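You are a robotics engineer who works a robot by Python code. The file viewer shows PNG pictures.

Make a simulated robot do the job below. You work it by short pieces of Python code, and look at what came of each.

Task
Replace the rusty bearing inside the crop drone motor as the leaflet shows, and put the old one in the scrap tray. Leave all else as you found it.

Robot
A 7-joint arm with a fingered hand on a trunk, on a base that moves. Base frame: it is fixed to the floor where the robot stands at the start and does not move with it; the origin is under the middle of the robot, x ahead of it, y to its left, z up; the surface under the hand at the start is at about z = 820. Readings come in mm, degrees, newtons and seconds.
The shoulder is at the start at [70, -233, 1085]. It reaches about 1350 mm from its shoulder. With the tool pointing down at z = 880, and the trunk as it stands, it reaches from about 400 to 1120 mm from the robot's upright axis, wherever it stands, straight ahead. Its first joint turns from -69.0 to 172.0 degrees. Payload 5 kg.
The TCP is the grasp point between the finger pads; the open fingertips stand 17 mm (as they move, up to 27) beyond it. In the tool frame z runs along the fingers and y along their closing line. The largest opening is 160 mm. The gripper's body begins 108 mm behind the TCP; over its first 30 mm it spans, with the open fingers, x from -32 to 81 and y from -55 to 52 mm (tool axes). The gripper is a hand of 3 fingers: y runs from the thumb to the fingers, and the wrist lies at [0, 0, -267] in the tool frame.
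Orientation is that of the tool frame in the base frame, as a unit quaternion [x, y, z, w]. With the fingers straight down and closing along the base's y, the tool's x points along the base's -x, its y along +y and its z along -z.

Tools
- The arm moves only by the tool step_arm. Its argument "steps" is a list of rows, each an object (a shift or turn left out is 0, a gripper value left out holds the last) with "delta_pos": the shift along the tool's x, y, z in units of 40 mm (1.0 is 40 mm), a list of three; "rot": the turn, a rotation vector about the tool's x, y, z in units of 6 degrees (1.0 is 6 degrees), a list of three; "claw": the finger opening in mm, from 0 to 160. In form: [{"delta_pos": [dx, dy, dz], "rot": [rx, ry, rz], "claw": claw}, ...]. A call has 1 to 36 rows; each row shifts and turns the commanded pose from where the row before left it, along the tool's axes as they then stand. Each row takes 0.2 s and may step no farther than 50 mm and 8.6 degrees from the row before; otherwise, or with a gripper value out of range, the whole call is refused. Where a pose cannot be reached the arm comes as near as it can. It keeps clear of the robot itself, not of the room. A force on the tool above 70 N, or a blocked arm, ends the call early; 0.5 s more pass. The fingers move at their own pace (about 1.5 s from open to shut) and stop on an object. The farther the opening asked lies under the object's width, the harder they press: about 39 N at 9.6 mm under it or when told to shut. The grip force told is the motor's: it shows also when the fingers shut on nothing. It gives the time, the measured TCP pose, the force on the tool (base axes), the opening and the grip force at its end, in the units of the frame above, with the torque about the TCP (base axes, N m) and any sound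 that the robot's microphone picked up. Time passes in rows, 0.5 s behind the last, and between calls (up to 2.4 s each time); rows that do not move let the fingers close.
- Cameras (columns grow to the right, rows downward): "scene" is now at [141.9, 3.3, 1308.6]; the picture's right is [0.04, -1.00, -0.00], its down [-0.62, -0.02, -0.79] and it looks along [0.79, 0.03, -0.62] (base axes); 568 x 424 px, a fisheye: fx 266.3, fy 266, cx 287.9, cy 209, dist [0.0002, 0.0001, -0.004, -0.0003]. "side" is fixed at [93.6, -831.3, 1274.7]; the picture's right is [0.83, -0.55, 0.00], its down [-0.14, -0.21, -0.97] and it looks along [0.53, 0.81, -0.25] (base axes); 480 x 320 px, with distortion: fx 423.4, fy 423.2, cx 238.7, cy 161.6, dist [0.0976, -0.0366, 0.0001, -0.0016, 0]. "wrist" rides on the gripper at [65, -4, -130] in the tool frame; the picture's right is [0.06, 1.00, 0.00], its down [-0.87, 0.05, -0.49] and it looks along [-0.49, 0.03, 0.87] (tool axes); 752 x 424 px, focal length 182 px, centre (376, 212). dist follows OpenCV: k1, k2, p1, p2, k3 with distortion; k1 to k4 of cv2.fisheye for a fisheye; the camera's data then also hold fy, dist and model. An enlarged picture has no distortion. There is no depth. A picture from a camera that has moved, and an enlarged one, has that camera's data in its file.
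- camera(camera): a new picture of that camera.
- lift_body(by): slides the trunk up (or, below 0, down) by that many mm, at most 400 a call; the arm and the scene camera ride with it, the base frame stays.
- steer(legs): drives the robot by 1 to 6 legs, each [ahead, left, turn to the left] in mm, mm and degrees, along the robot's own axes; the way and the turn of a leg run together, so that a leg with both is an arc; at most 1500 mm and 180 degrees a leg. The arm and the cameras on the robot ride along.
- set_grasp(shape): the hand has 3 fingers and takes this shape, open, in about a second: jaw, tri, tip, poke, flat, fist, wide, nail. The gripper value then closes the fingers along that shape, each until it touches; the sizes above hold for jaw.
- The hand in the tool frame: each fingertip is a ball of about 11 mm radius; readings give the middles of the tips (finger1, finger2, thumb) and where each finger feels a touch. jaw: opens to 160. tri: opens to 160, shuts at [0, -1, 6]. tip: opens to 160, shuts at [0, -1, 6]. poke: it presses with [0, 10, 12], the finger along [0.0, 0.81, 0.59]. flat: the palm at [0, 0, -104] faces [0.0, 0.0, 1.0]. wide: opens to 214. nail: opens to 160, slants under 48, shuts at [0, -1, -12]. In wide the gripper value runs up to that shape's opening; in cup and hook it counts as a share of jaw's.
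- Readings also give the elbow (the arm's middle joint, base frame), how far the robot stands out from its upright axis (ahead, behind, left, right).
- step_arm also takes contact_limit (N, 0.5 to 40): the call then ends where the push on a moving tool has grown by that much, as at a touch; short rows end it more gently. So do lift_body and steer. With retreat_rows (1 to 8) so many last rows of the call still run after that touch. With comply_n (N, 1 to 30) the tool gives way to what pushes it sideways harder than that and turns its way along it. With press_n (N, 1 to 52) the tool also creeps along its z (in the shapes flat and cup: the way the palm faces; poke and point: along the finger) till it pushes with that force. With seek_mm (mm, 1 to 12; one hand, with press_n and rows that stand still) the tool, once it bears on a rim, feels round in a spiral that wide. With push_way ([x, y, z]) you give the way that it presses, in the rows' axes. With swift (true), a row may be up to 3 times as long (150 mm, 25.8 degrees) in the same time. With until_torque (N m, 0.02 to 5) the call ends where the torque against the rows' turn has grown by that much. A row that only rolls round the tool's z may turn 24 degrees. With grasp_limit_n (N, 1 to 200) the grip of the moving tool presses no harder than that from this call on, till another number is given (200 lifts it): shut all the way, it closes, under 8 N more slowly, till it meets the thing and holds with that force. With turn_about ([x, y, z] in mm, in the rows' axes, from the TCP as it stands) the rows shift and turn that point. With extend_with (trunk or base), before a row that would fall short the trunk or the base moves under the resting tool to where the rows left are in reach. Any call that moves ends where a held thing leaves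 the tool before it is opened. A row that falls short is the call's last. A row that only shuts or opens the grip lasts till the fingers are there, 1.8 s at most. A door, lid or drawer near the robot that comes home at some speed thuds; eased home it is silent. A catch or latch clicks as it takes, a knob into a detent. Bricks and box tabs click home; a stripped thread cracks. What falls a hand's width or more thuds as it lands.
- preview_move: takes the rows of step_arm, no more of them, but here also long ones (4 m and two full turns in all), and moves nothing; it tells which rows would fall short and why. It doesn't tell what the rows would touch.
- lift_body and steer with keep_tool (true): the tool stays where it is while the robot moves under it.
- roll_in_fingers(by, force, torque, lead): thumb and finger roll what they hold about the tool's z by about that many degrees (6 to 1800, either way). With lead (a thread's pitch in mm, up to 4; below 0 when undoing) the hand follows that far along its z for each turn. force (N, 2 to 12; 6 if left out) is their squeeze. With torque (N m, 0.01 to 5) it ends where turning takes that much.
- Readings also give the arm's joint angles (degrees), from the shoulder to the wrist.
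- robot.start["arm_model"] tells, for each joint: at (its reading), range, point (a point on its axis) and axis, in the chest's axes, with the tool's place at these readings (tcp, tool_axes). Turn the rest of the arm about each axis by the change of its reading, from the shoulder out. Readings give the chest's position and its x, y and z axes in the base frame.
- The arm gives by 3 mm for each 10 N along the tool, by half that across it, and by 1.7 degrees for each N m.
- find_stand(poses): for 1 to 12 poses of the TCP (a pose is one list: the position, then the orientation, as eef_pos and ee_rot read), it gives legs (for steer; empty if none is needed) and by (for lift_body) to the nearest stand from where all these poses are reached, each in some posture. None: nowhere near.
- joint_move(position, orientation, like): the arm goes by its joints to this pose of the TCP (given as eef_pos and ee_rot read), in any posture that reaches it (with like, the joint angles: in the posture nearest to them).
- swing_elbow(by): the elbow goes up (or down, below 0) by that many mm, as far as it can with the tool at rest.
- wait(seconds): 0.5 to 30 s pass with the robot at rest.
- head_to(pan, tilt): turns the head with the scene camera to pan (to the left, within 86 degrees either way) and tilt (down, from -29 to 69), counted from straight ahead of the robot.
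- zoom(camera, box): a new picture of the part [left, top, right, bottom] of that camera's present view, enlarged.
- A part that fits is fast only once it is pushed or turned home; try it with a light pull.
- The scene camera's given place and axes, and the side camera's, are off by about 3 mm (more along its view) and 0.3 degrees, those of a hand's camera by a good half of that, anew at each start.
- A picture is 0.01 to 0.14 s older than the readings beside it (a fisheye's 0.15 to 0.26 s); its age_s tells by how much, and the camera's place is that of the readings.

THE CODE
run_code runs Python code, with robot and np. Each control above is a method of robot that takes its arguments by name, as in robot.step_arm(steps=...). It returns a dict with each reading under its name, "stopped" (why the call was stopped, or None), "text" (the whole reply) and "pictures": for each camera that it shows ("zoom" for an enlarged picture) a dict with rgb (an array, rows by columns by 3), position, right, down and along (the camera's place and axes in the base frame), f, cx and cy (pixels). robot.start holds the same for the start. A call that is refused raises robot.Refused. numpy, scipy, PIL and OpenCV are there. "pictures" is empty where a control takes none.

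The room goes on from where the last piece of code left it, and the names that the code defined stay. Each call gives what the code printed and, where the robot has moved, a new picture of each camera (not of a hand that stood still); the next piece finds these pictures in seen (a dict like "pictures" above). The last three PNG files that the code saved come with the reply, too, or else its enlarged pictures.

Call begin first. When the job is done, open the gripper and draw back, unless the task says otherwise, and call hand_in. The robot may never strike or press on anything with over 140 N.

Request:
begin()

```text
The code runs in /workdir/runs/start0.
time_s: 0.0
eef_pos: [608.3, 334.1, 1039.6]
ee_rot: [0.0, 1.0, 0.0, -0.001]
contact_force: [-0.4, 0.5, -0.5]
wrist_torque: [0.01, 0.0, 0.03]
opening: 159.8
finger_force: 0.0
shape: jaw
fingertips: [[15.4, 90.7, 7.4], [-15.0, 89.6, 6.9], [0.0, -91.7, 4.8]]
joint angles: [125.7, -10.5, -94.4, 82.2, -83.7, 36.1, 93.3]
elbow: [515.5, -94.5, 1400.4]
trunk travel left (down, up): [-475.0, 465.0]
robot x, y, heading: [1.6, 3.2, -0.1]
stands out: [664.0, 280.0, 435.0, 314.0]
chest position: [3.8, -0.0, 1084.5]
chest axes: [[1.0, 0.0, -0.0042], [0.0, 1.0, 0.0001], [0.0042, -0.0001, 1.0]]
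head pan, tilt: [2.3, 37.8]
at 0 s; pictures: scene, wrist, side
```

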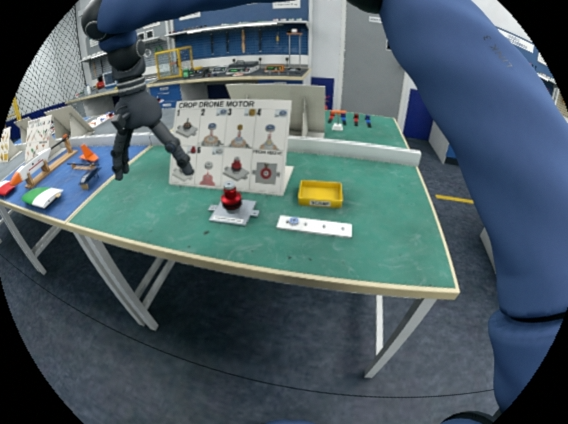

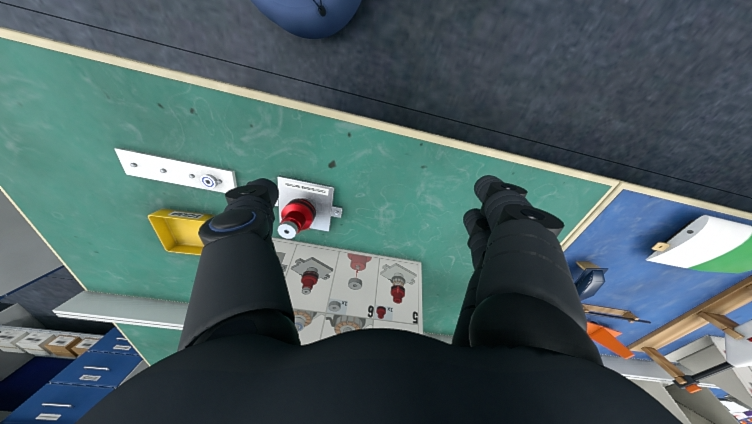

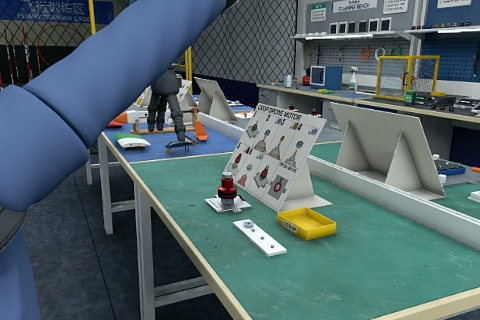

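```python
from PIL import Image
import cv2, json
def save(p,name):
    Image.fromarray(np.asarray(p['rgb']).astype(np.uint8)).save(name)
r=robot.zoom(camera='scene',box=[160,90,300,200]); save(r['pictures']['zoom'],'a.png')
print(r['text'])
print({k:v for k,v in r['pictures']['zoom'].items() if k!='rgb'}, r['pictures']['zoom']['rgb'].shape)
r=robot.zoom(camera='scene',box=[200,170,360,250]); save(r['pictures']['zoom'],'b.png')
r=robot.zoom(camera='side',box=[195,150,345,265]); save(r['pictures']['zoom'],'c.png')
print(robot.start['arm_model'])
print(robot.start.keys())
```

```text
3.48 times; it has an f, cx and cy of its own
{'position': array([ 141.9,    3.3, 1308.6]), 'right': array([ 4.000e-02, -9.992e-01, -3.000e-04]), 'down': array([-0.6151, -0.0244, -0.7881]), 'along': array([ 0.7874,  0.0317, -0.6156]), 'f': 927.6, 'cx': 522.7, 'cy': 543.2, 'age_s': 0.174} (568, 568, 3)
{'at': [125.69, -10.46, -94.42, 82.23, -83.69, 36.05, 93.34], 'range': [[-66.0, 170.0], [-23.0, 147.0], [-147.0, 147.0], [2.0, 144.0], [-84.0, 84.0], [-115.0, 115.0], [-172.0, 172.0]], 'point': [[65.4, -145.1, 0.8], [65.4, -233.1, 0.9], [199.6, -202.5, 98.1], [508.8, -94.1, 318.6], [542.1, 330.2, 303.1], [598.0, 333.4, 227.4], [598.4, 333.4, 172.4]], 'axis': [[0.0, -1.0, 0.0001], [0.5868, -0.0001, -0.8097], [0.7963, 0.1816, 0.577], [-0.5964, 0.0759, 0.7991], [0.8027, 0.0474, 0.5946], [-0.0584, 0.9983, -0.0008], [0.0075, -0.0003, -1.0]], 'slides': [False, False, False, False, False, False, False], 'tcp': [600.0, 333.3, -39.3], 'tool_axes': [[-1.0, -0.0002, -0.0075], [-0.0002, 1.0, -0.0003], [0.0075, -0.0003, -1.0]]}
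dict_keys(['stopped', 'text', 'time_s', 'eef_pos', 'ee_rot', 'contact_force', 'wrist_torque', 'opening', 'finger_force', 'shape', 'fingertips', 'joint angles', 'elbow', 'trunk travel left (down, up)', 'robot x, y, heading', 'stands out', 'chest position', 'chest axes', 'head pan, tilt', 'pictures', 'arm_model'])
at 0 s; pictures: a.png, b.png, c.png
```

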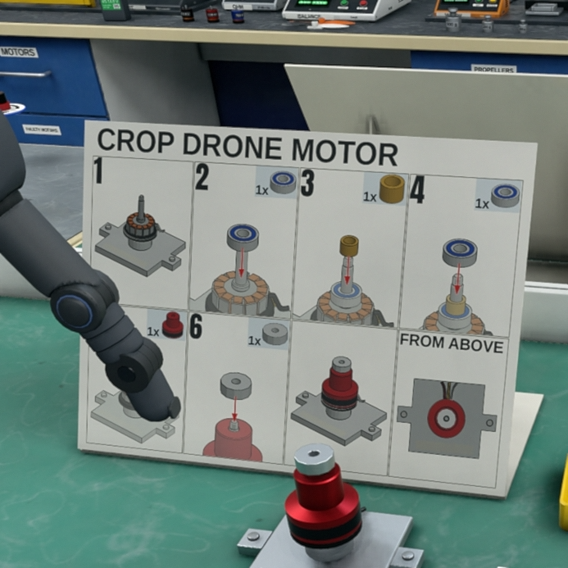

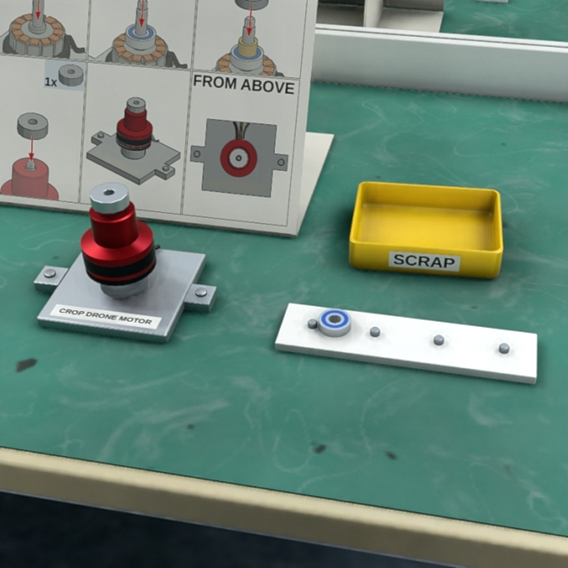

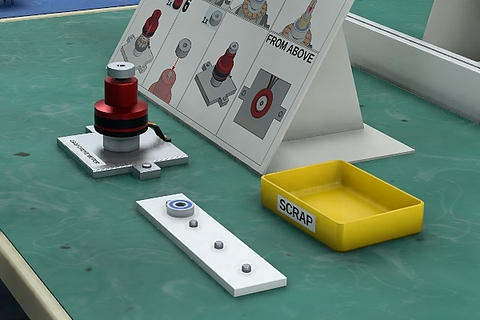

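```python
r=robot.zoom(camera='scene',box=[172,100,236,160]); save(r['pictures']['zoom'],'a.png')
r=robot.zoom(camera='scene',box=[228,100,295,160]); save(r['pictures']['zoom'],'b.png')
r=robot.zoom(camera='wrist',box=[250,220,440,360]); p=r['pictures']['zoom']; Image.fromarray(p['rgb'][::-1,::-1]).save('c.png')
```

```text
at 0 s; pictures: a.png, b.png, c.png
```

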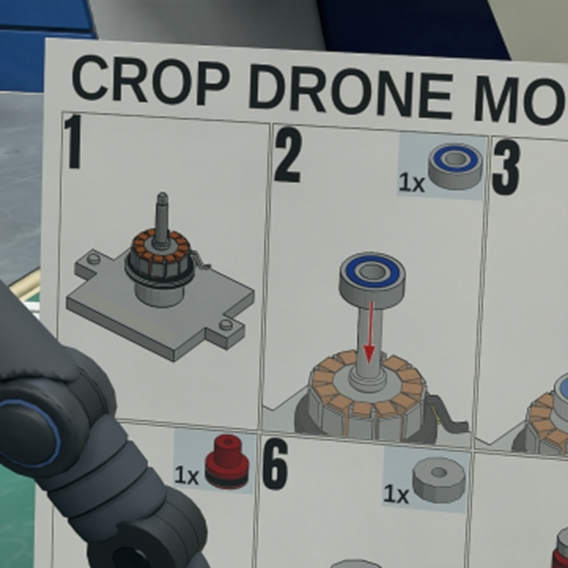

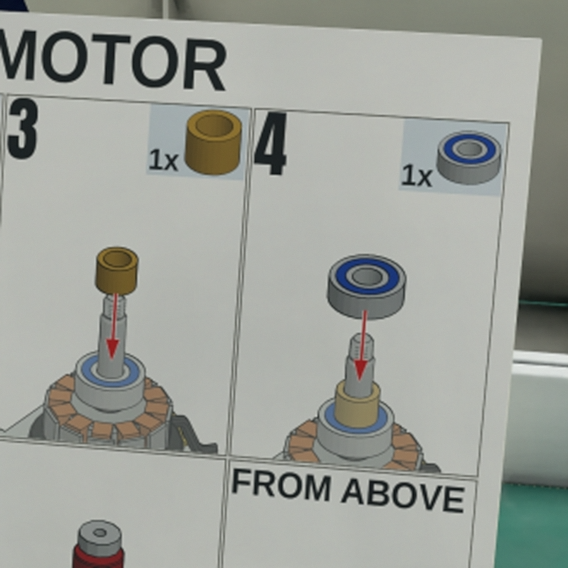

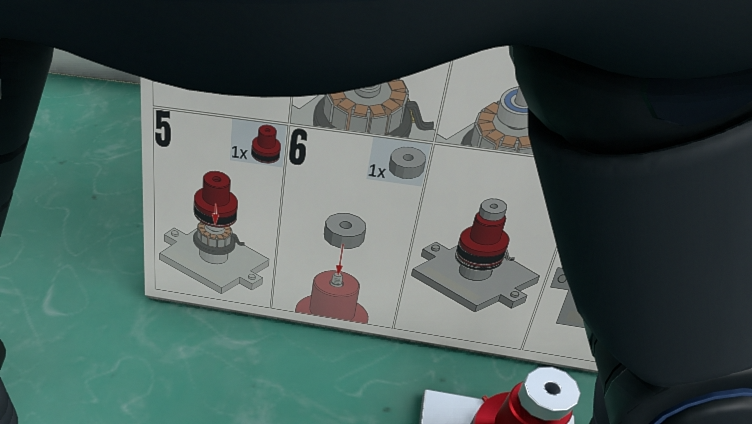

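```python
Z={}
r=robot.zoom(camera='scene',box=[200,172,265,232]); Z['sm']=r['pictures']['zoom']; save(Z['sm'],'a.png')
r=robot.zoom(camera='scene',box=[272,195,357,255]); Z['ss']=r['pictures']['zoom']; save(Z['ss'],'b.png')
r=robot.zoom(camera='side',box=[190,165,270,219]); Z['dm']=r['pictures']['zoom']; save(Z['dm'],'c.png')
for k in Z: print(k,{a:b for a,b in Z[k].items() if a!='rgb'},Z[k]['rgb'].shape)
```

```text
sm {'position': array([ 141.9,    3.3, 1308.6]), 'right': array([ 4.000e-02, -9.992e-01, -3.000e-04]), 'down': array([-0.6151, -0.0244, -0.7881]), 'along': array([ 0.7874,  0.0317, -0.6156]), 'f': 2118.9, 'cx': 740.3, 'cy': 342.7, 'age_s': 0.174} (568, 568, 3)
ss {'position': array([ 141.9,    3.3, 1308.6]), 'right': array([ 4.000e-02, -9.992e-01, -3.000e-04]), 'down': array([-0.6151, -0.0244, -0.7881]), 'along': array([ 0.7874,  0.0317, -0.6156]), 'f': 1728.8, 'cx': 104.4, 'cy': 176.3, 'age_s': 0.174} (568, 568, 3)
dm {'position': array([  93.6, -831.3, 1274.7]), 'right': array([ 0.8343, -0.5514,  0.    ]), 'down': array([-0.1401, -0.212 , -0.9672]), 'along': array([ 0.5333,  0.8069, -0.2541]), 'f': 2512.2, 'cx': 291.3, 'cy': -20.1, 'age_s': 0.054} (320, 480, 3)
at 0 s; pictures: a.png, b.png, c.png
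```

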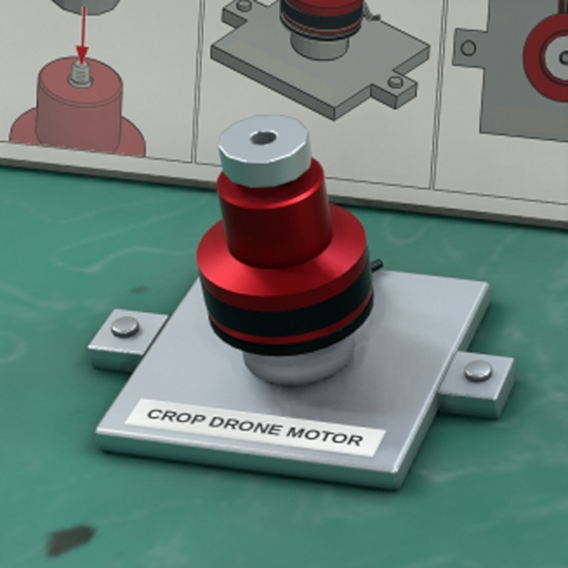

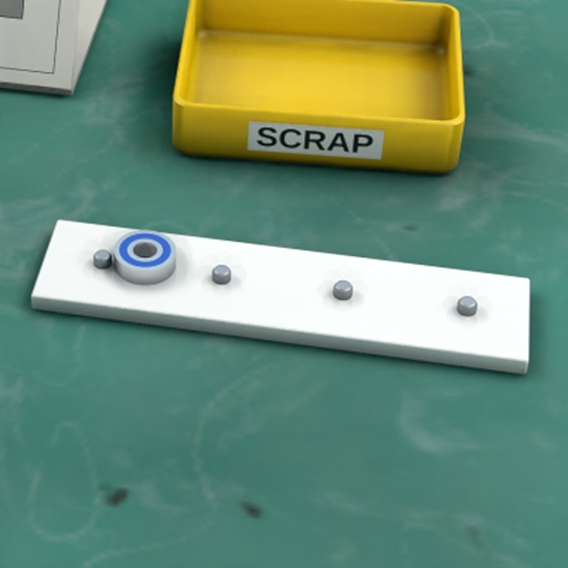

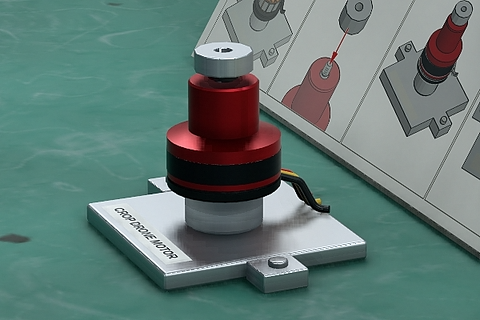

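```python
from scipy.spatial.transform import Rotation as Rot
np.set_printoptions(precision=2,suppress=True,linewidth=160)
def ray(p,u,v):
    d=np.array(p['along'])+np.array(p['right'])*(u-p['cx'])/p['f']+np.array(p['down'])*(v-p['cy'])/p['f']
    return np.array(p['position'],float),d/np.linalg.norm(d)
def tri(*rays):
    A=np.zeros((3,3));b=np.zeros(3)
    for o,d in rays:
        M=np.eye(3)-np.outer(d,d);A+=M;b+=M@o
    x=np.linalg.solve(A,b)
    return x,[round(float(np.linalg.norm(np.cross(x-o,d))),2) for o,d in rays]
def onz(p,u,v,z):
    o,d=ray(p,u,v);return o+d*(z-o[2])/d[2]
def proj(p,X):
    d=np.array(X,float)-p['position']
    z=d@p['along'];return np.array([p['cx']+p['f']*(d@p['right'])/z,p['cy']+p['f']*(d@p['down'])/z])
print(tri(ray(Z['sm'],263,137),ray(Z['dm'],223,49.5)))
print('screw',tri(ray(Z['sm'],478,369),ray(Z['dm'],278,261)))
print('corner',tri(ray(Z['sm'],398,474),ray(Z['dm'],165,275)))
for n,(u,v) in dict(p1=(102,255),b=(145,249),p2=(221,270),p3=(343,286),p4=(467,302)).items(): print(n,onz(Z['ss'],u,v,832))
r=robot.zoom(camera='side',box=[225,205,305,259]); Z['ds']=r['pictures']['zoom']; save(Z['ds'],'a.png')
r=robot.zoom(camera='wrist',box=[110,135,240,208]); Z['ws']=r['pictures']['zoom']; save(Z['ws'],'b.png')
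r=robot.zoom(camera='wrist',box=[240,172,365,243]); Z['wm']=r['pictures']['zoom']; save(Z['wm'],'c.png')
```

```text
(array([726.94, 185.05, 927.89]), [3.75, 3.75])
screw (array([716.72, 119.09, 839.59]), [3.95, 3.95])
corner (array([664.99, 138.99, 836.38]), [3.26, 3.26])
p1 [697.41  26.69 832.  ]
b [702.05   8.6  832.  ]
p2 [689.75 -23.5  832.  ]
p3 [681.68 -73.85 832.  ]
p4 [ 673.81 -123.93  832.  ]
at 0 s; pictures: a.png, b.png, c.png
```

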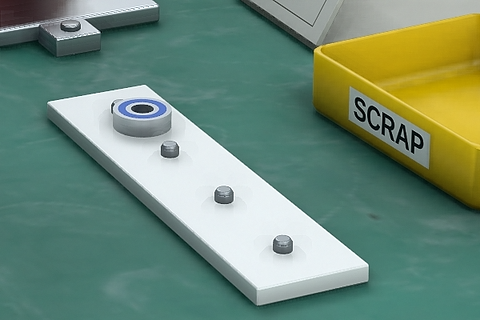

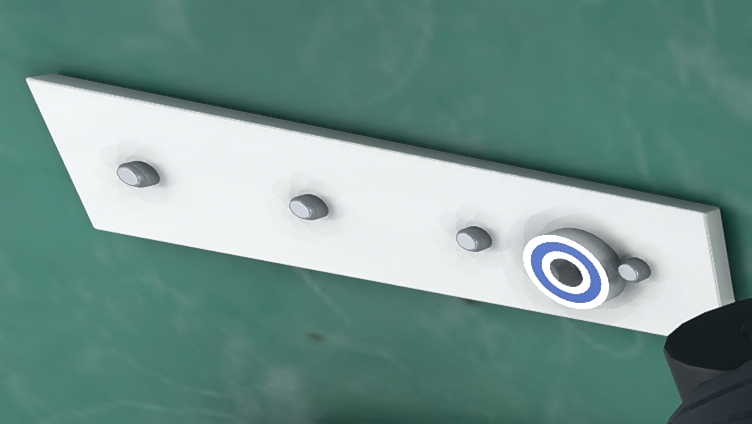

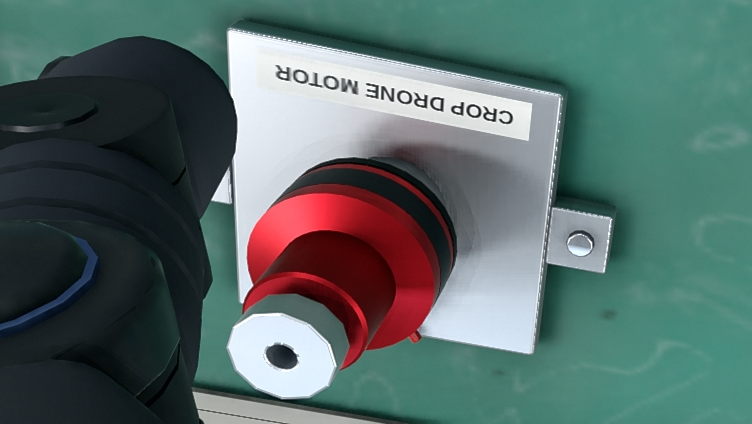

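```python
print('nut',tri(ray(Z['sm'],263,137),ray(Z['dm'],223,49.5),ray(Z['wm'],282,356)))
print('brg',tri(ray(Z['ss'],145,249),ray(Z['ds'],142,109),ray(Z['ws'],566,272)))
S=dict(robot.start)
def upd(r):
    global S
    S=r; return r
def brief(r=None):
    r=r or S
    print('t',r.get('time_s'),'pos',r['eef_pos'],'rpy',np.round((Rot.from_quat(r['ee_rot'])*Rot.from_quat([0,1,0,0]).inv()).as_rotvec(degrees=True),2),'F',r['contact_force'],'T',r['wrist_torque'],'open',r['opening'],'ff',r['finger_force'],'stop',r['stopped'])
def Rdown(yaw=0): return Rot.from_euler('z',yaw,degrees=True)*Rot.from_quat([0,1,0,0])
def rows_to(pos,R=None,step=35,rstep=7,claw=None,p0=None,R0=None,n=None):
    p0=np.array(S['eef_pos'] if p0 is None else p0,float); R0=Rot.from_quat(S['ee_rot']) if R0 is None else R0
    R=R0 if R is None else R
    dp=np.array(pos,float)-p0; rv=(R0.inv()*R).as_rotvec(degrees=True)
    n=n or int(max(1,np.ceil(np.linalg.norm(dp)/step),np.ceil(np.linalg.norm(rv)/rstep)))
    rows=[];Rc=R0
    for i in range(n):
        row={'delta_pos':(Rc.inv().apply(dp/n)/40).tolist(),'rot':(rv/n/6).tolist()}
        if claw is not None: row['claw']=claw
        rows.append(row); Rc=Rc*Rot.from_rotvec(rv/n,degrees=True)
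    return rows
def go(pos,R=None,step=35,claw=None,hold=1,quiet=False,**kw):
    rows=rows_to(pos,R,step,claw=claw)+[{}]*hold
    r=upd(robot.step_arm(steps=rows,**kw))
    if not quiet: brief()
    return r
r=upd(robot.set_grasp(shape='tip')); print(r['text'])
print(robot.preview_move(steps=rows_to([725,185,1000],Rdown(0)))['text'])
```

```text
nut (array([729.96, 188.89, 925.  ]), [5.38, 3.03, 2.68])
brg (array([684.92,  11.54, 840.03]), [5.86, 3.59, 2.83])
time_s: 0.9
eef_pos: [608.4, 333.9, 1039.5]
ee_rot: [0.0, 1.0, 0.0, -0.001]
contact_force: [-0.5, 1.0, 0.1]
wrist_torque: [-0.01, -0.03, -0.02]
opening: 159.8
finger_force: 0.0
shape: tip
fingertips: [[15.4, 90.7, 7.4], [-15.0, 89.6, 6.9], [0.0, -91.7, 4.8]]
joint angles: [125.7, -10.4, -94.4, 82.2, -83.7, 36.1, 93.3]
elbow: [515.5, -94.5, 1400.4]
trunk travel left (down, up): [-475.0, 465.0]
robot x, y, heading: [1.6, 3.2, -0.1]
stands out: [664.0, 280.0, 435.0, 314.0]
chest position: [3.8, -0.0, 1084.5]
chest axes: [[1.0, 0.0, -0.0042], [0.0, 1.0, 0.0001], [0.0042, -0.0001, 1.0]]
head pan, tilt: [2.3, 37.8]
every row is in reach
fingertips at the last pose, as now bent (base frame): [[709.0, 274.0, 994.0], [739.0, 274.0, 994.0], [724.0, 92.0, 996.0]]
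at 1 s; pictures: scene, wrist, side
```

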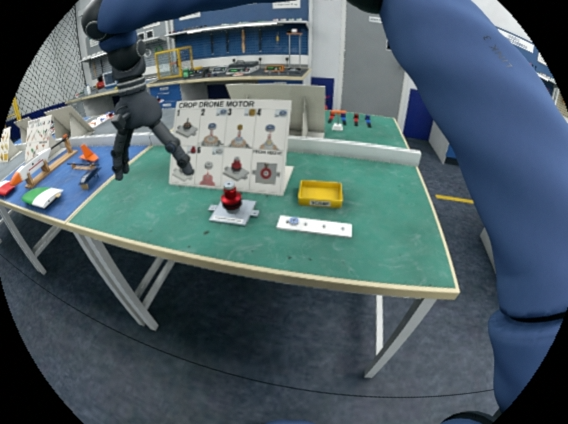

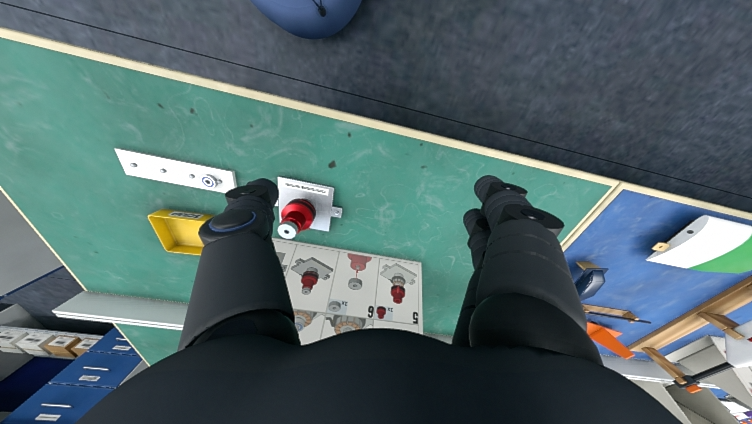

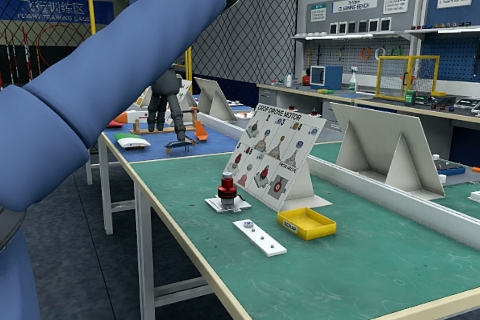

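```python
r=robot.zoom(camera='scene',box=[160,90,300,200]); Z['sl']=r['pictures']['zoom']; save(Z['sl'],'a.png')
r=robot.zoom(camera='side',box=[180,95,360,235]); Z['dl']=r['pictures']['zoom']; save(Z['dl'],'b.png')
```

```text
at 1 s; pictures: a.png, b.png
```

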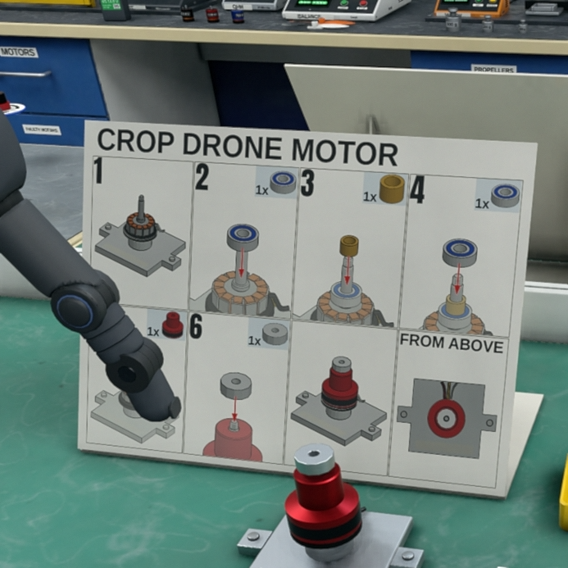

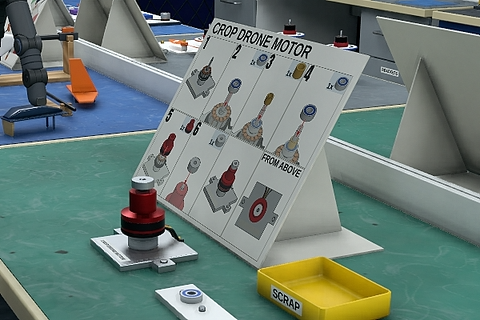

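```python
print('TL',tri(ray(Z['sl'],85,121),ray(Z['dl'],209,17)))
print('TR',tri(ray(Z['sl'],537,143),ray(Z['dl'],368,56)))
print('BR',tri(ray(Z['sl'],506,497),ray(Z['dl'],259,267)))
go([700,185,1020],Rdown(0),claw=70,hold=4)
print(S['text'])
```

```text
TL (array([1002.27,  425.98, 1093.93]), [3.88, 3.88])
TR (array([ 955.17,   24.26, 1090.33]), [5.33, 5.33])
BR (array([808.35,  45.1 , 834.87]), [3.09, 3.09])
t 3.7 pos [698.3, 182.7, 1019.2] rpy [0.   0.11 0.  ] F [0.4, 0.7, -0.5] T [-0.01, 0.02, 0.04] open 70.0 ff 0.0 stop None
time_s: 3.7
eef_pos: [698.3, 182.7, 1019.2]
ee_rot: [0.0, 1.0, 0.0, -0.001]
contact_force: [0.4, 0.7, -0.5]
mean force: [-0.01, -0.19, -0.27]
wrist_torque: [-0.01, 0.02, 0.04]
opening: 70.0
finger_force: 0.0
shape: tip
fingertips: [[14.4, 44.9, 6.1], [-15.5, 44.9, 6.1], [-0.2, -47.1, 4.7]]
joint angles: [132.3, 1.0, -112.1, 91.0, -68.0, 41.7, 89.9]
elbow: [493.4, -204.7, 1453.0]
joints allow a turn about the tool's z of: [80.0, -290.0]
trunk travel left (down, up): [-475.0, 465.0]
robot x, y, heading: [1.6, 3.2, -0.1]
stands out: [752.0, 280.0, 280.0, 315.0]
chest position: [4.3, -1.5, 1085.8]
chest axes: [[1.0, 0.0, -0.0044], [0.0, 1.0, 0.0011], [0.0044, -0.0011, 1.0]]
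head pan, tilt: [2.3, 37.8]
at 4 s; pictures: scene, wrist, side
```

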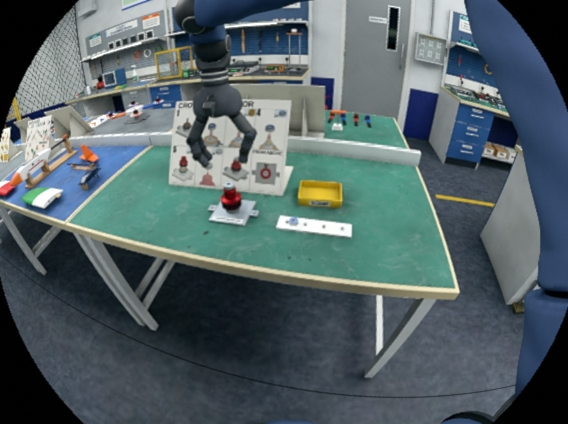

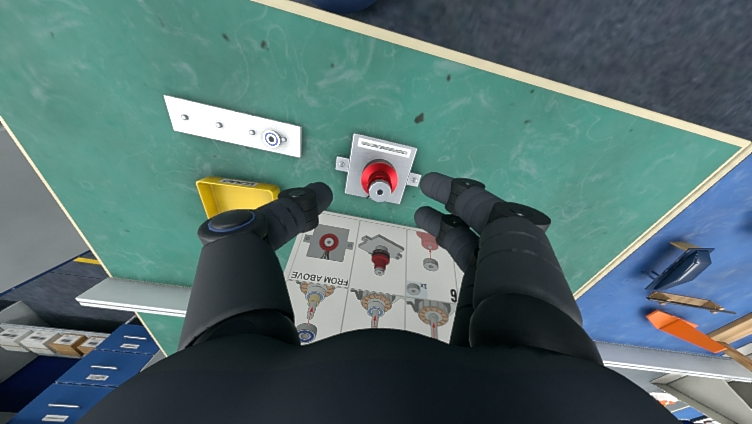

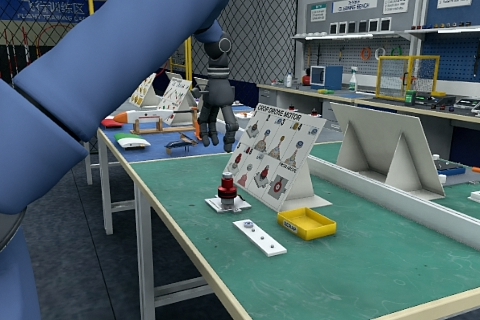

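```python
for c in [40,30,20,10,0]:
    r=upd(robot.step_arm(steps=[{'claw':c},{},{}])); print(c,r['opening'],r['fingertips'],r['finger_force'])
r=robot.zoom(camera='wrist',box=[313,160,439,231]); save(r['pictures']['zoom'],'a.png')
r=robot.zoom(camera='side',box=[180,95,260,155]); save(r['pictures']['zoom'],'b.png')
r=robot.zoom(camera='scene',box=[180,100,260,180]); save(r['pictures']['zoom'],'c.png')
```

```text
40 37.4 [[14.1, 30.6, 6.7], [-15.2, 29.7, 7.1], [0.2, -31.9, 5.4]] 0.1
30 30.4 [[15.3, 25.4, 6.2], [-15.3, 24.7, 6.5], [0.1, -26.8, 5.2]] 0.1
20 20.1 [[14.1, 20.2, 6.0], [-14.9, 20.8, 5.6], [0.6, -21.2, 5.4]] 0.0
10 10.6 [[15.2, 14.2, 5.9], [-15.1, 15.4, 6.0], [0.4, -17.3, 4.0]] 0.0
0 0.1 [[14.4, 2.9, 3.8], [-15.1, 3.9, 3.9], [0.5, -4.3, 2.6]] 38.8
at 11 s; pictures: scene, wrist, side, a.png, b.png, c.png
```

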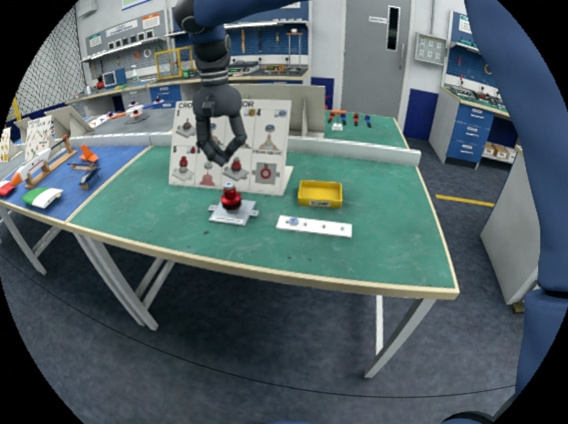

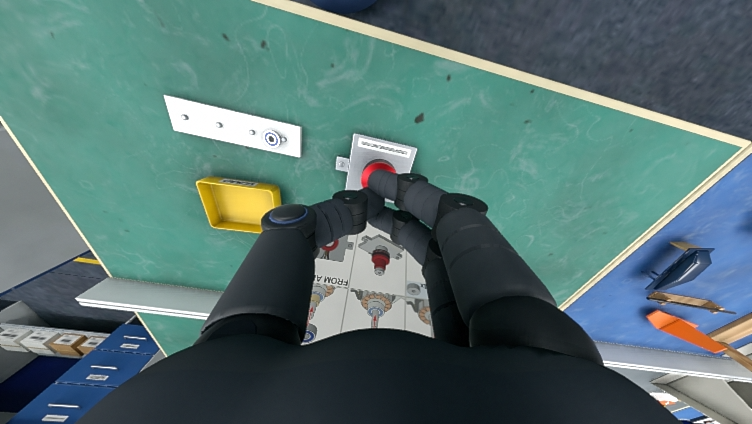

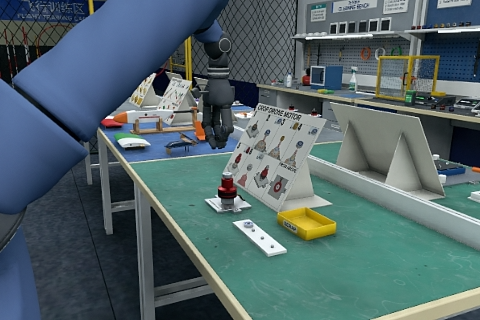

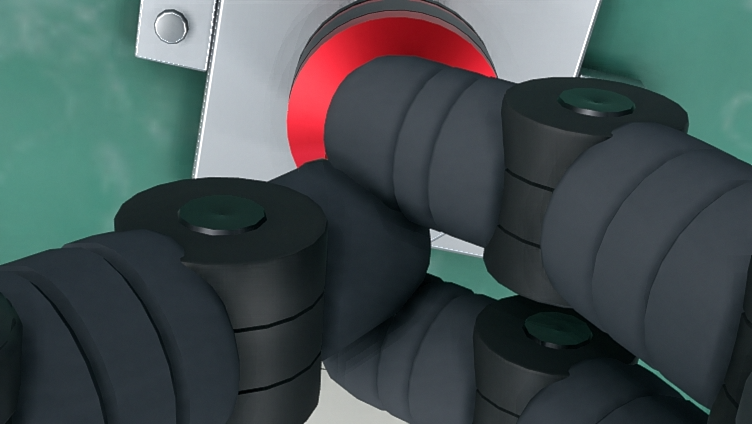

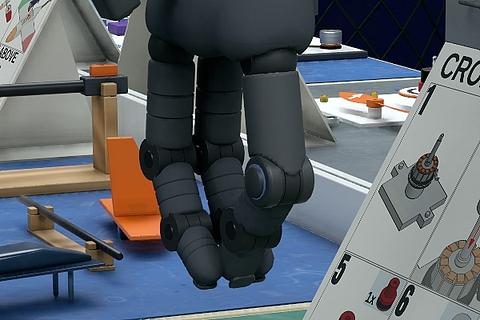

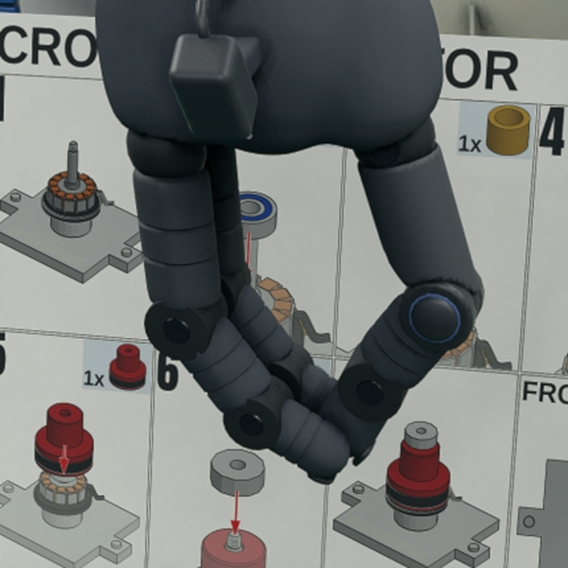

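```python
ims=[]
for sh in ['jaw','tri','nail','tip']:
    r=upd(robot.set_grasp(shape=sh))
    r=upd(robot.step_arm(steps=[{'claw':22},{},{},{}])); print(sh,r['opening'],r['fingertips'],r['finger_force'])
    a=robot.zoom(camera='scene',box=[185,110,255,180])['pictures']['zoom']['rgb']
    b=robot.zoom(camera='side',box=[190,110,250,160])['pictures']['zoom']['rgb']
    ims.append(np.vstack([cv2.resize(a,(480,480)),b]))
Image.fromarray(np.hstack(ims)).save('a.png')
```

```text
jaw 21.3 [[14.9, 22.1, 6.1], [-14.8, 21.2, 6.1], [-0.4, -23.1, 4.8]] 0.0
tri 22.3 [[15.2, 20.9, 5.7], [-14.1, 20.5, 5.9], [-0.6, -23.0, 4.7]] 0.0
nail 21.9 [[15.0, 20.9, -11.6], [-15.2, 21.4, -12.2], [-0.1, -22.3, -12.7]] 0.0
tip 21.7 [[15.1, 21.6, 5.6], [-15.2, 21.4, 5.5], [-0.1, -23.5, 3.8]] 0.2
at 31 s; pictures: scene, wrist, side, a.png
```

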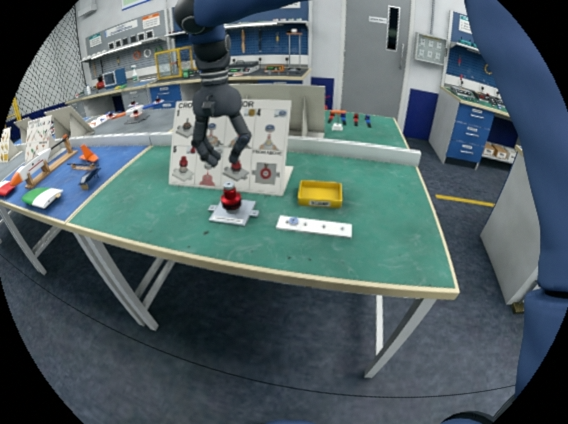

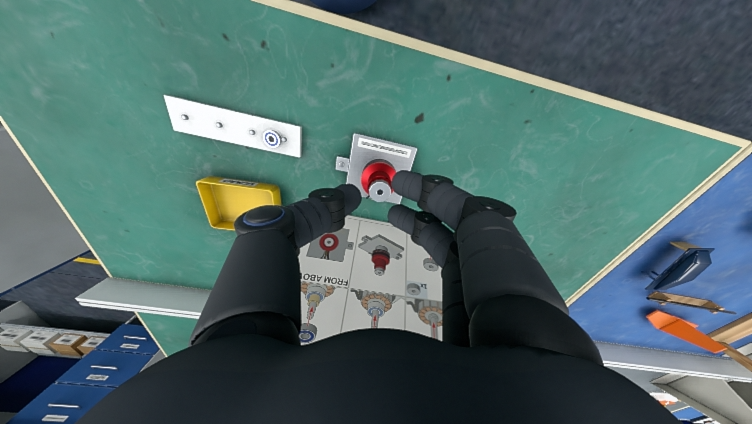

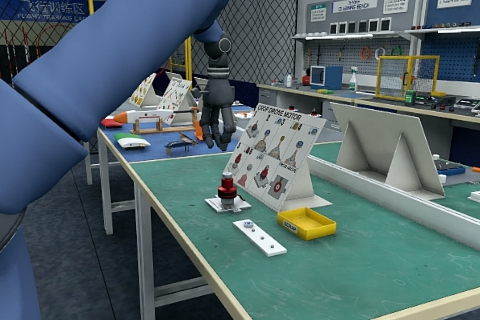

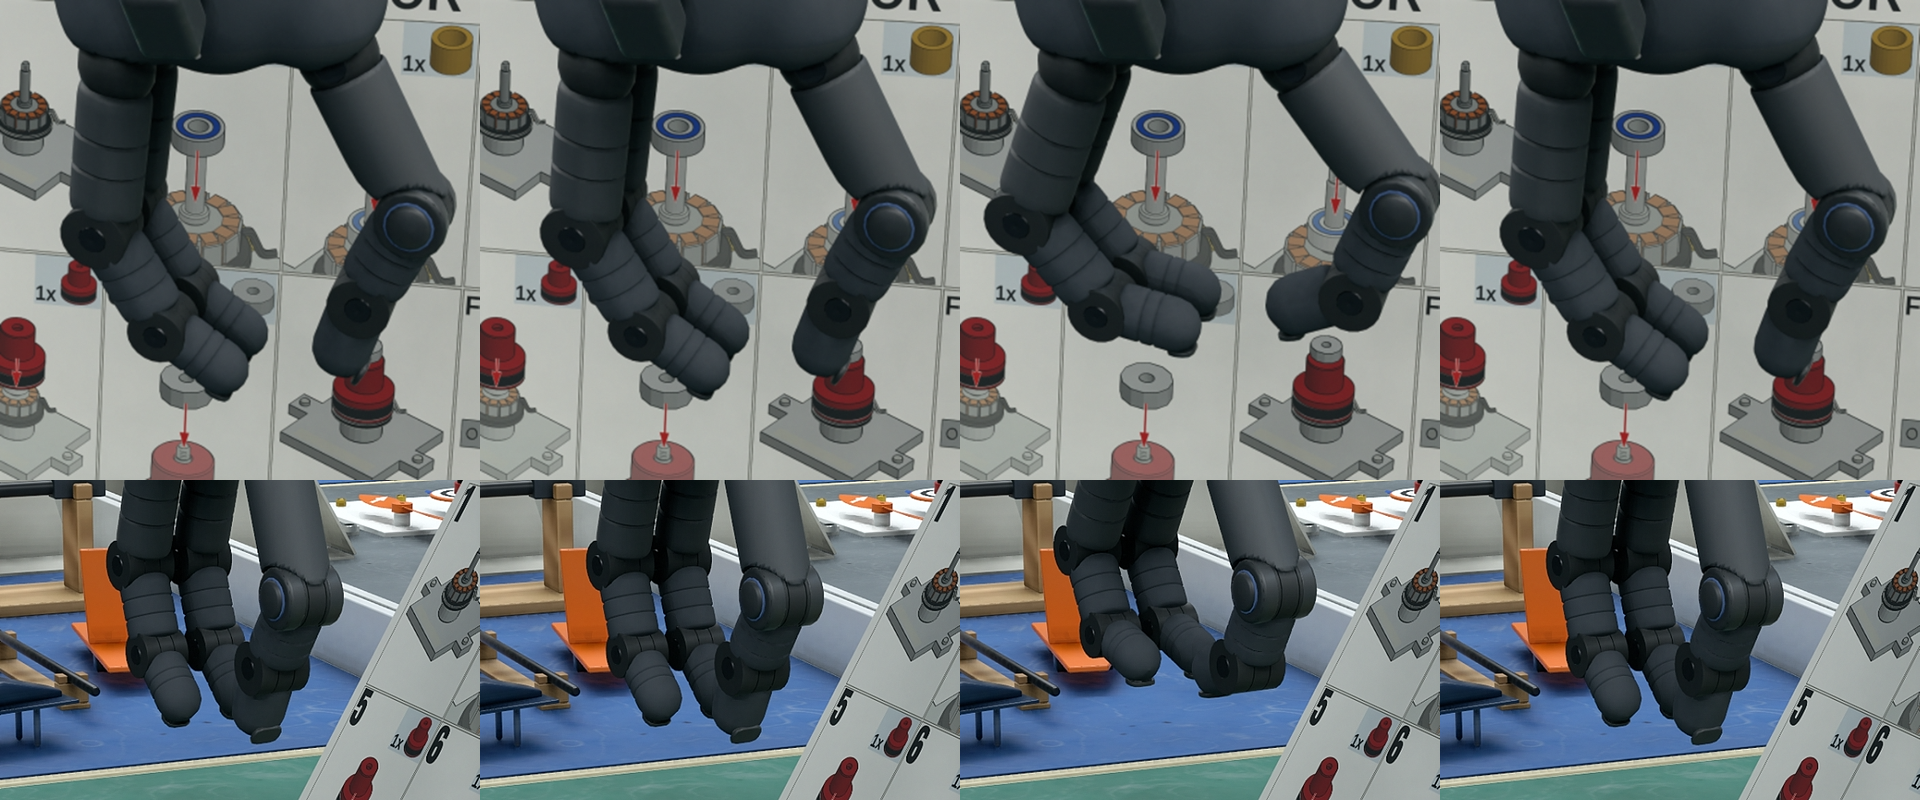

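```python
def goto(pos,R=None,tol=0.35,n=3,quiet=False,**kw):
    R=Rot.from_quat(S['ee_rot']) if R is None else R
    go(pos,R,quiet=True,hold=2,**kw)
    for i in range(n):
        if S['stopped']: break
        if np.linalg.norm(np.array(S['eef_pos'])-pos)<tol: break
        go(pos,R,quiet=True,hold=2)
    if not quiet: brief()
def wz(box=(250,130,502,272)):
    p=robot.zoom(camera='wrist',box=list(box))['pictures']['zoom']; p=dict(p); p['S']={k:v for k,v in S.items() if k!='pictures'}
    return p
upd(robot.step_arm(steps=[{'claw':110},{},{},{}]))
CAL=[]
for pos,yaw in [([725,185,990],0),([670,185,990],0),([725,150,1030],-50),([725,185,990],45),([725,185,990],90)]:
    R=Rdown(yaw)
    pv=robot.preview_move(steps=rows_to(pos,R))['text']
    if 'every row is in reach' not in pv: print(pv); break
    goto(pos,R,tol=1.0); print(S['joint angles'])
    CAL.append(wz())
Image.fromarray(np.vstack([np.hstack([CAL[0]['rgb'],CAL[1]['rgb']]),np.hstack([CAL[2]['rgb'],CAL[4]['rgb']])])).save('a.png')
print({k:v for k,v in CAL[0].items() if k not in('rgb','S')})
```

```text
t 35.5 pos [724.8, 186.5, 989.0] rpy [-0.34  0.    0.  ] F [-0.5, 0.8, -0.9] T [0.01, -0.01, 0.01] open 109.8 ff 0.0 stop None
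[129.7, -0.3, -114.0, 88.3, -67.5, 40.1, 88.2]
t 36.5 pos [669.5, 185.5, 989.9] rpy [ 0.23 -0.11 -0.11] F [0.8, 0.4, 0.1] T [-0.02, 0.01, 0.0] open 109.8 ff 0.1 stop None
[130.9, 2.0, -110.3, 96.4, -66.4, 38.1, 95.2]
t 38.6 pos [725.2, 150.0, 1029.8] rpy [ -0.12   0.35 -49.9 ] F [0.0, -0.4, 0.2] T [0.01, -0.01, -0.01] open 109.8 ff 0.1 stop None
[132.5, 3.0, -113.8, 89.4, -69.5, 42.7, 135.0]
t 44.2 pos [724.1, 185.7, 990.5] rpy [ 0.    0.35 45.43] F [0.3, 0.1, 0.4] T [0.01, -0.02, -0.02] open 109.8 ff 0.0 stop None
[138.8, -4.4, -127.5, 91.1, -46.8, 48.0, 52.3]
t 48.3 pos [725.5, 183.8, 988.4] rpy [-0.38  0.38 89.68] F [0.2, -0.1, -0.5] T [-0.01, -0.01, -0.01] open 109.8 ff 0.2 stop None
[140.9, -5.7, -130.5, 91.8, -41.9, 49.1, 10.6]
{'position': array([ 660.3,  182.2, 1119.6]), 'right': array([-0.06,  1.  , -0.01]), 'down': array([0.87, 0.06, 0.49]), 'along': array([ 0.49,  0.03, -0.87]), 'f': 544.3, 'cx': 376.0, 'cy': 244.8, 'age_s': 0.042}
at 48 s; pictures: scene, wrist, side, a.png
```

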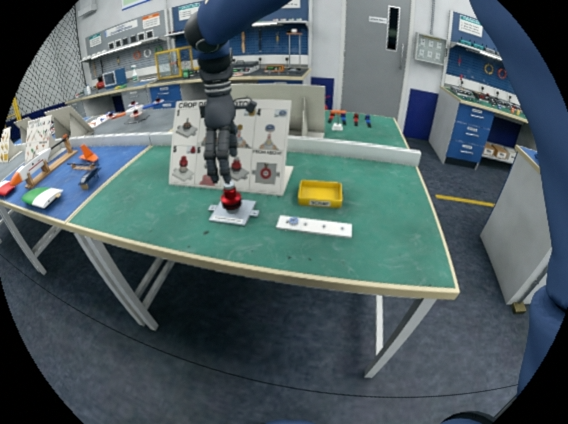

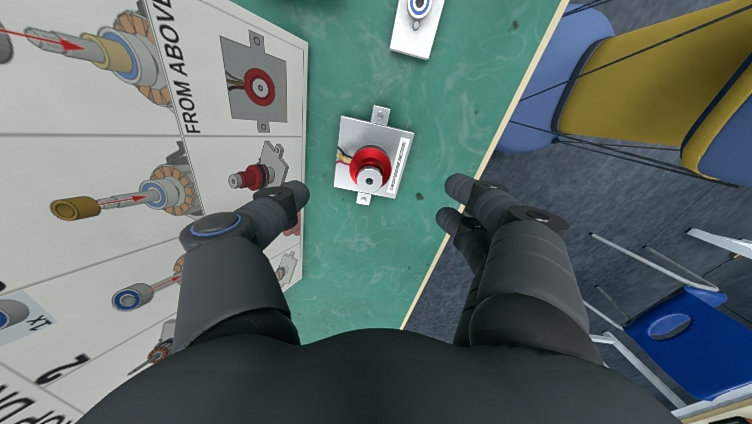

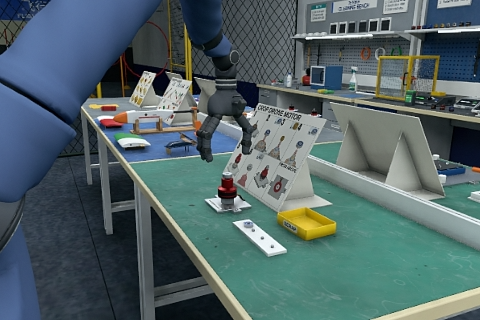

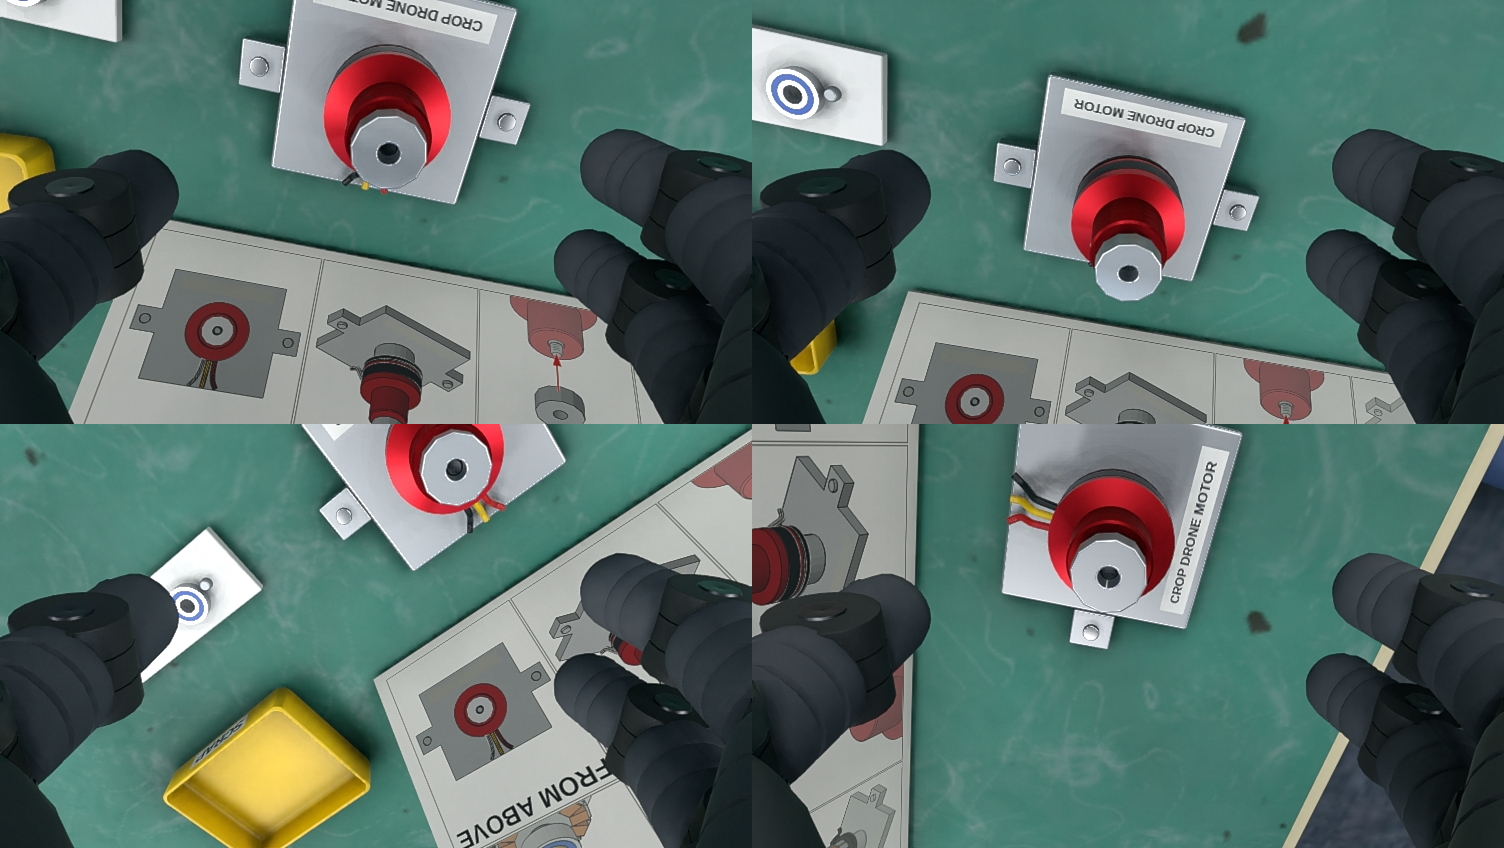

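```python
for i in range(3):
    upd(robot.wait(seconds=0.7)); brief(); print(S['chest position'])
for i in range(2):
    upd(robot.step_arm(steps=[{}])); brief()
for i in range(4):
    upd(robot.step_arm(steps=[{'delta_pos':[1/40,0,0]},{}])); brief()
upd(robot.wait(seconds=1)); brief()
```

```text
t 49.0 pos [725.5, 183.8, 988.5] rpy [-0.38  0.38 89.68] F [-0.3, -0.7, -0.6] T [0.01, 0.02, 0.02] open 109.8 ff 0.0 stop None
[3.6, -0.9, 1085.2]
t 49.7 pos [725.5, 183.8, 988.5] rpy [-0.38  0.38 89.68] F [0.2, 0.3, 0.4] T [0.0, 0.02, 0.0] open 109.8 ff 0.2 stop None
[3.6, -0.9, 1085.2]
t 50.4 pos [725.5, 183.7, 988.5] rpy [-0.38  0.38 89.68] F [-0.5, 0.1, 0.0] T [-0.02, -0.04, -0.03] open 109.8 ff 0.1 stop None
[3.6, -0.9, 1085.2]
t 50.7 pos [725.5, 183.7, 988.5] rpy [-0.38  0.38 89.68] F [0.5, 0.0, -0.2] T [-0.02, 0.0, 0.02] open 109.8 ff 0.0 stop None
t 51.0 pos [725.5, 183.7, 988.5] rpy [-0.38  0.38 89.68] F [0.3, -0.5, 0.5] T [0.0, -0.01, -0.01] open 109.8 ff 0.1 stop None
t 51.6 pos [724.4, 183.1, 989.3] rpy [-0.38  0.38 89.68] F [0.4, -0.3, -1.2] T [0.0, -0.02, 0.0] open 109.8 ff 0.1 stop None
t 52.1 pos [726.0, 182.4, 990.5] rpy [-0.38  0.38 89.68] F [0.1, 0.4, -0.5] T [0.02, 0.0, 0.0] open 109.8 ff 0.0 stop None
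t 52.6 pos [724.4, 181.1, 989.6] rpy [-0.38  0.38 89.68] F [-0.8, 0.2, -0.1] T [0.01, -0.02, -0.01] open 109.8 ff 0.1 stop None
t 53.1 pos [725.9, 179.3, 989.5] rpy [-0.38  0.38 89.68] F [-0.1, 0.0, 0.1] T [0.01, 0.02, -0.02] open 109.8 ff 0.0 stop None
t 54.1 pos [725.9, 179.3, 989.5] rpy [-0.38  0.38 89.68] F [-0.2, -0.6, -0.6] T [-0.03, 0.01, -0.02] open 109.8 ff 0.0 stop None
at 54 s; pictures: scene, wrist, side
```

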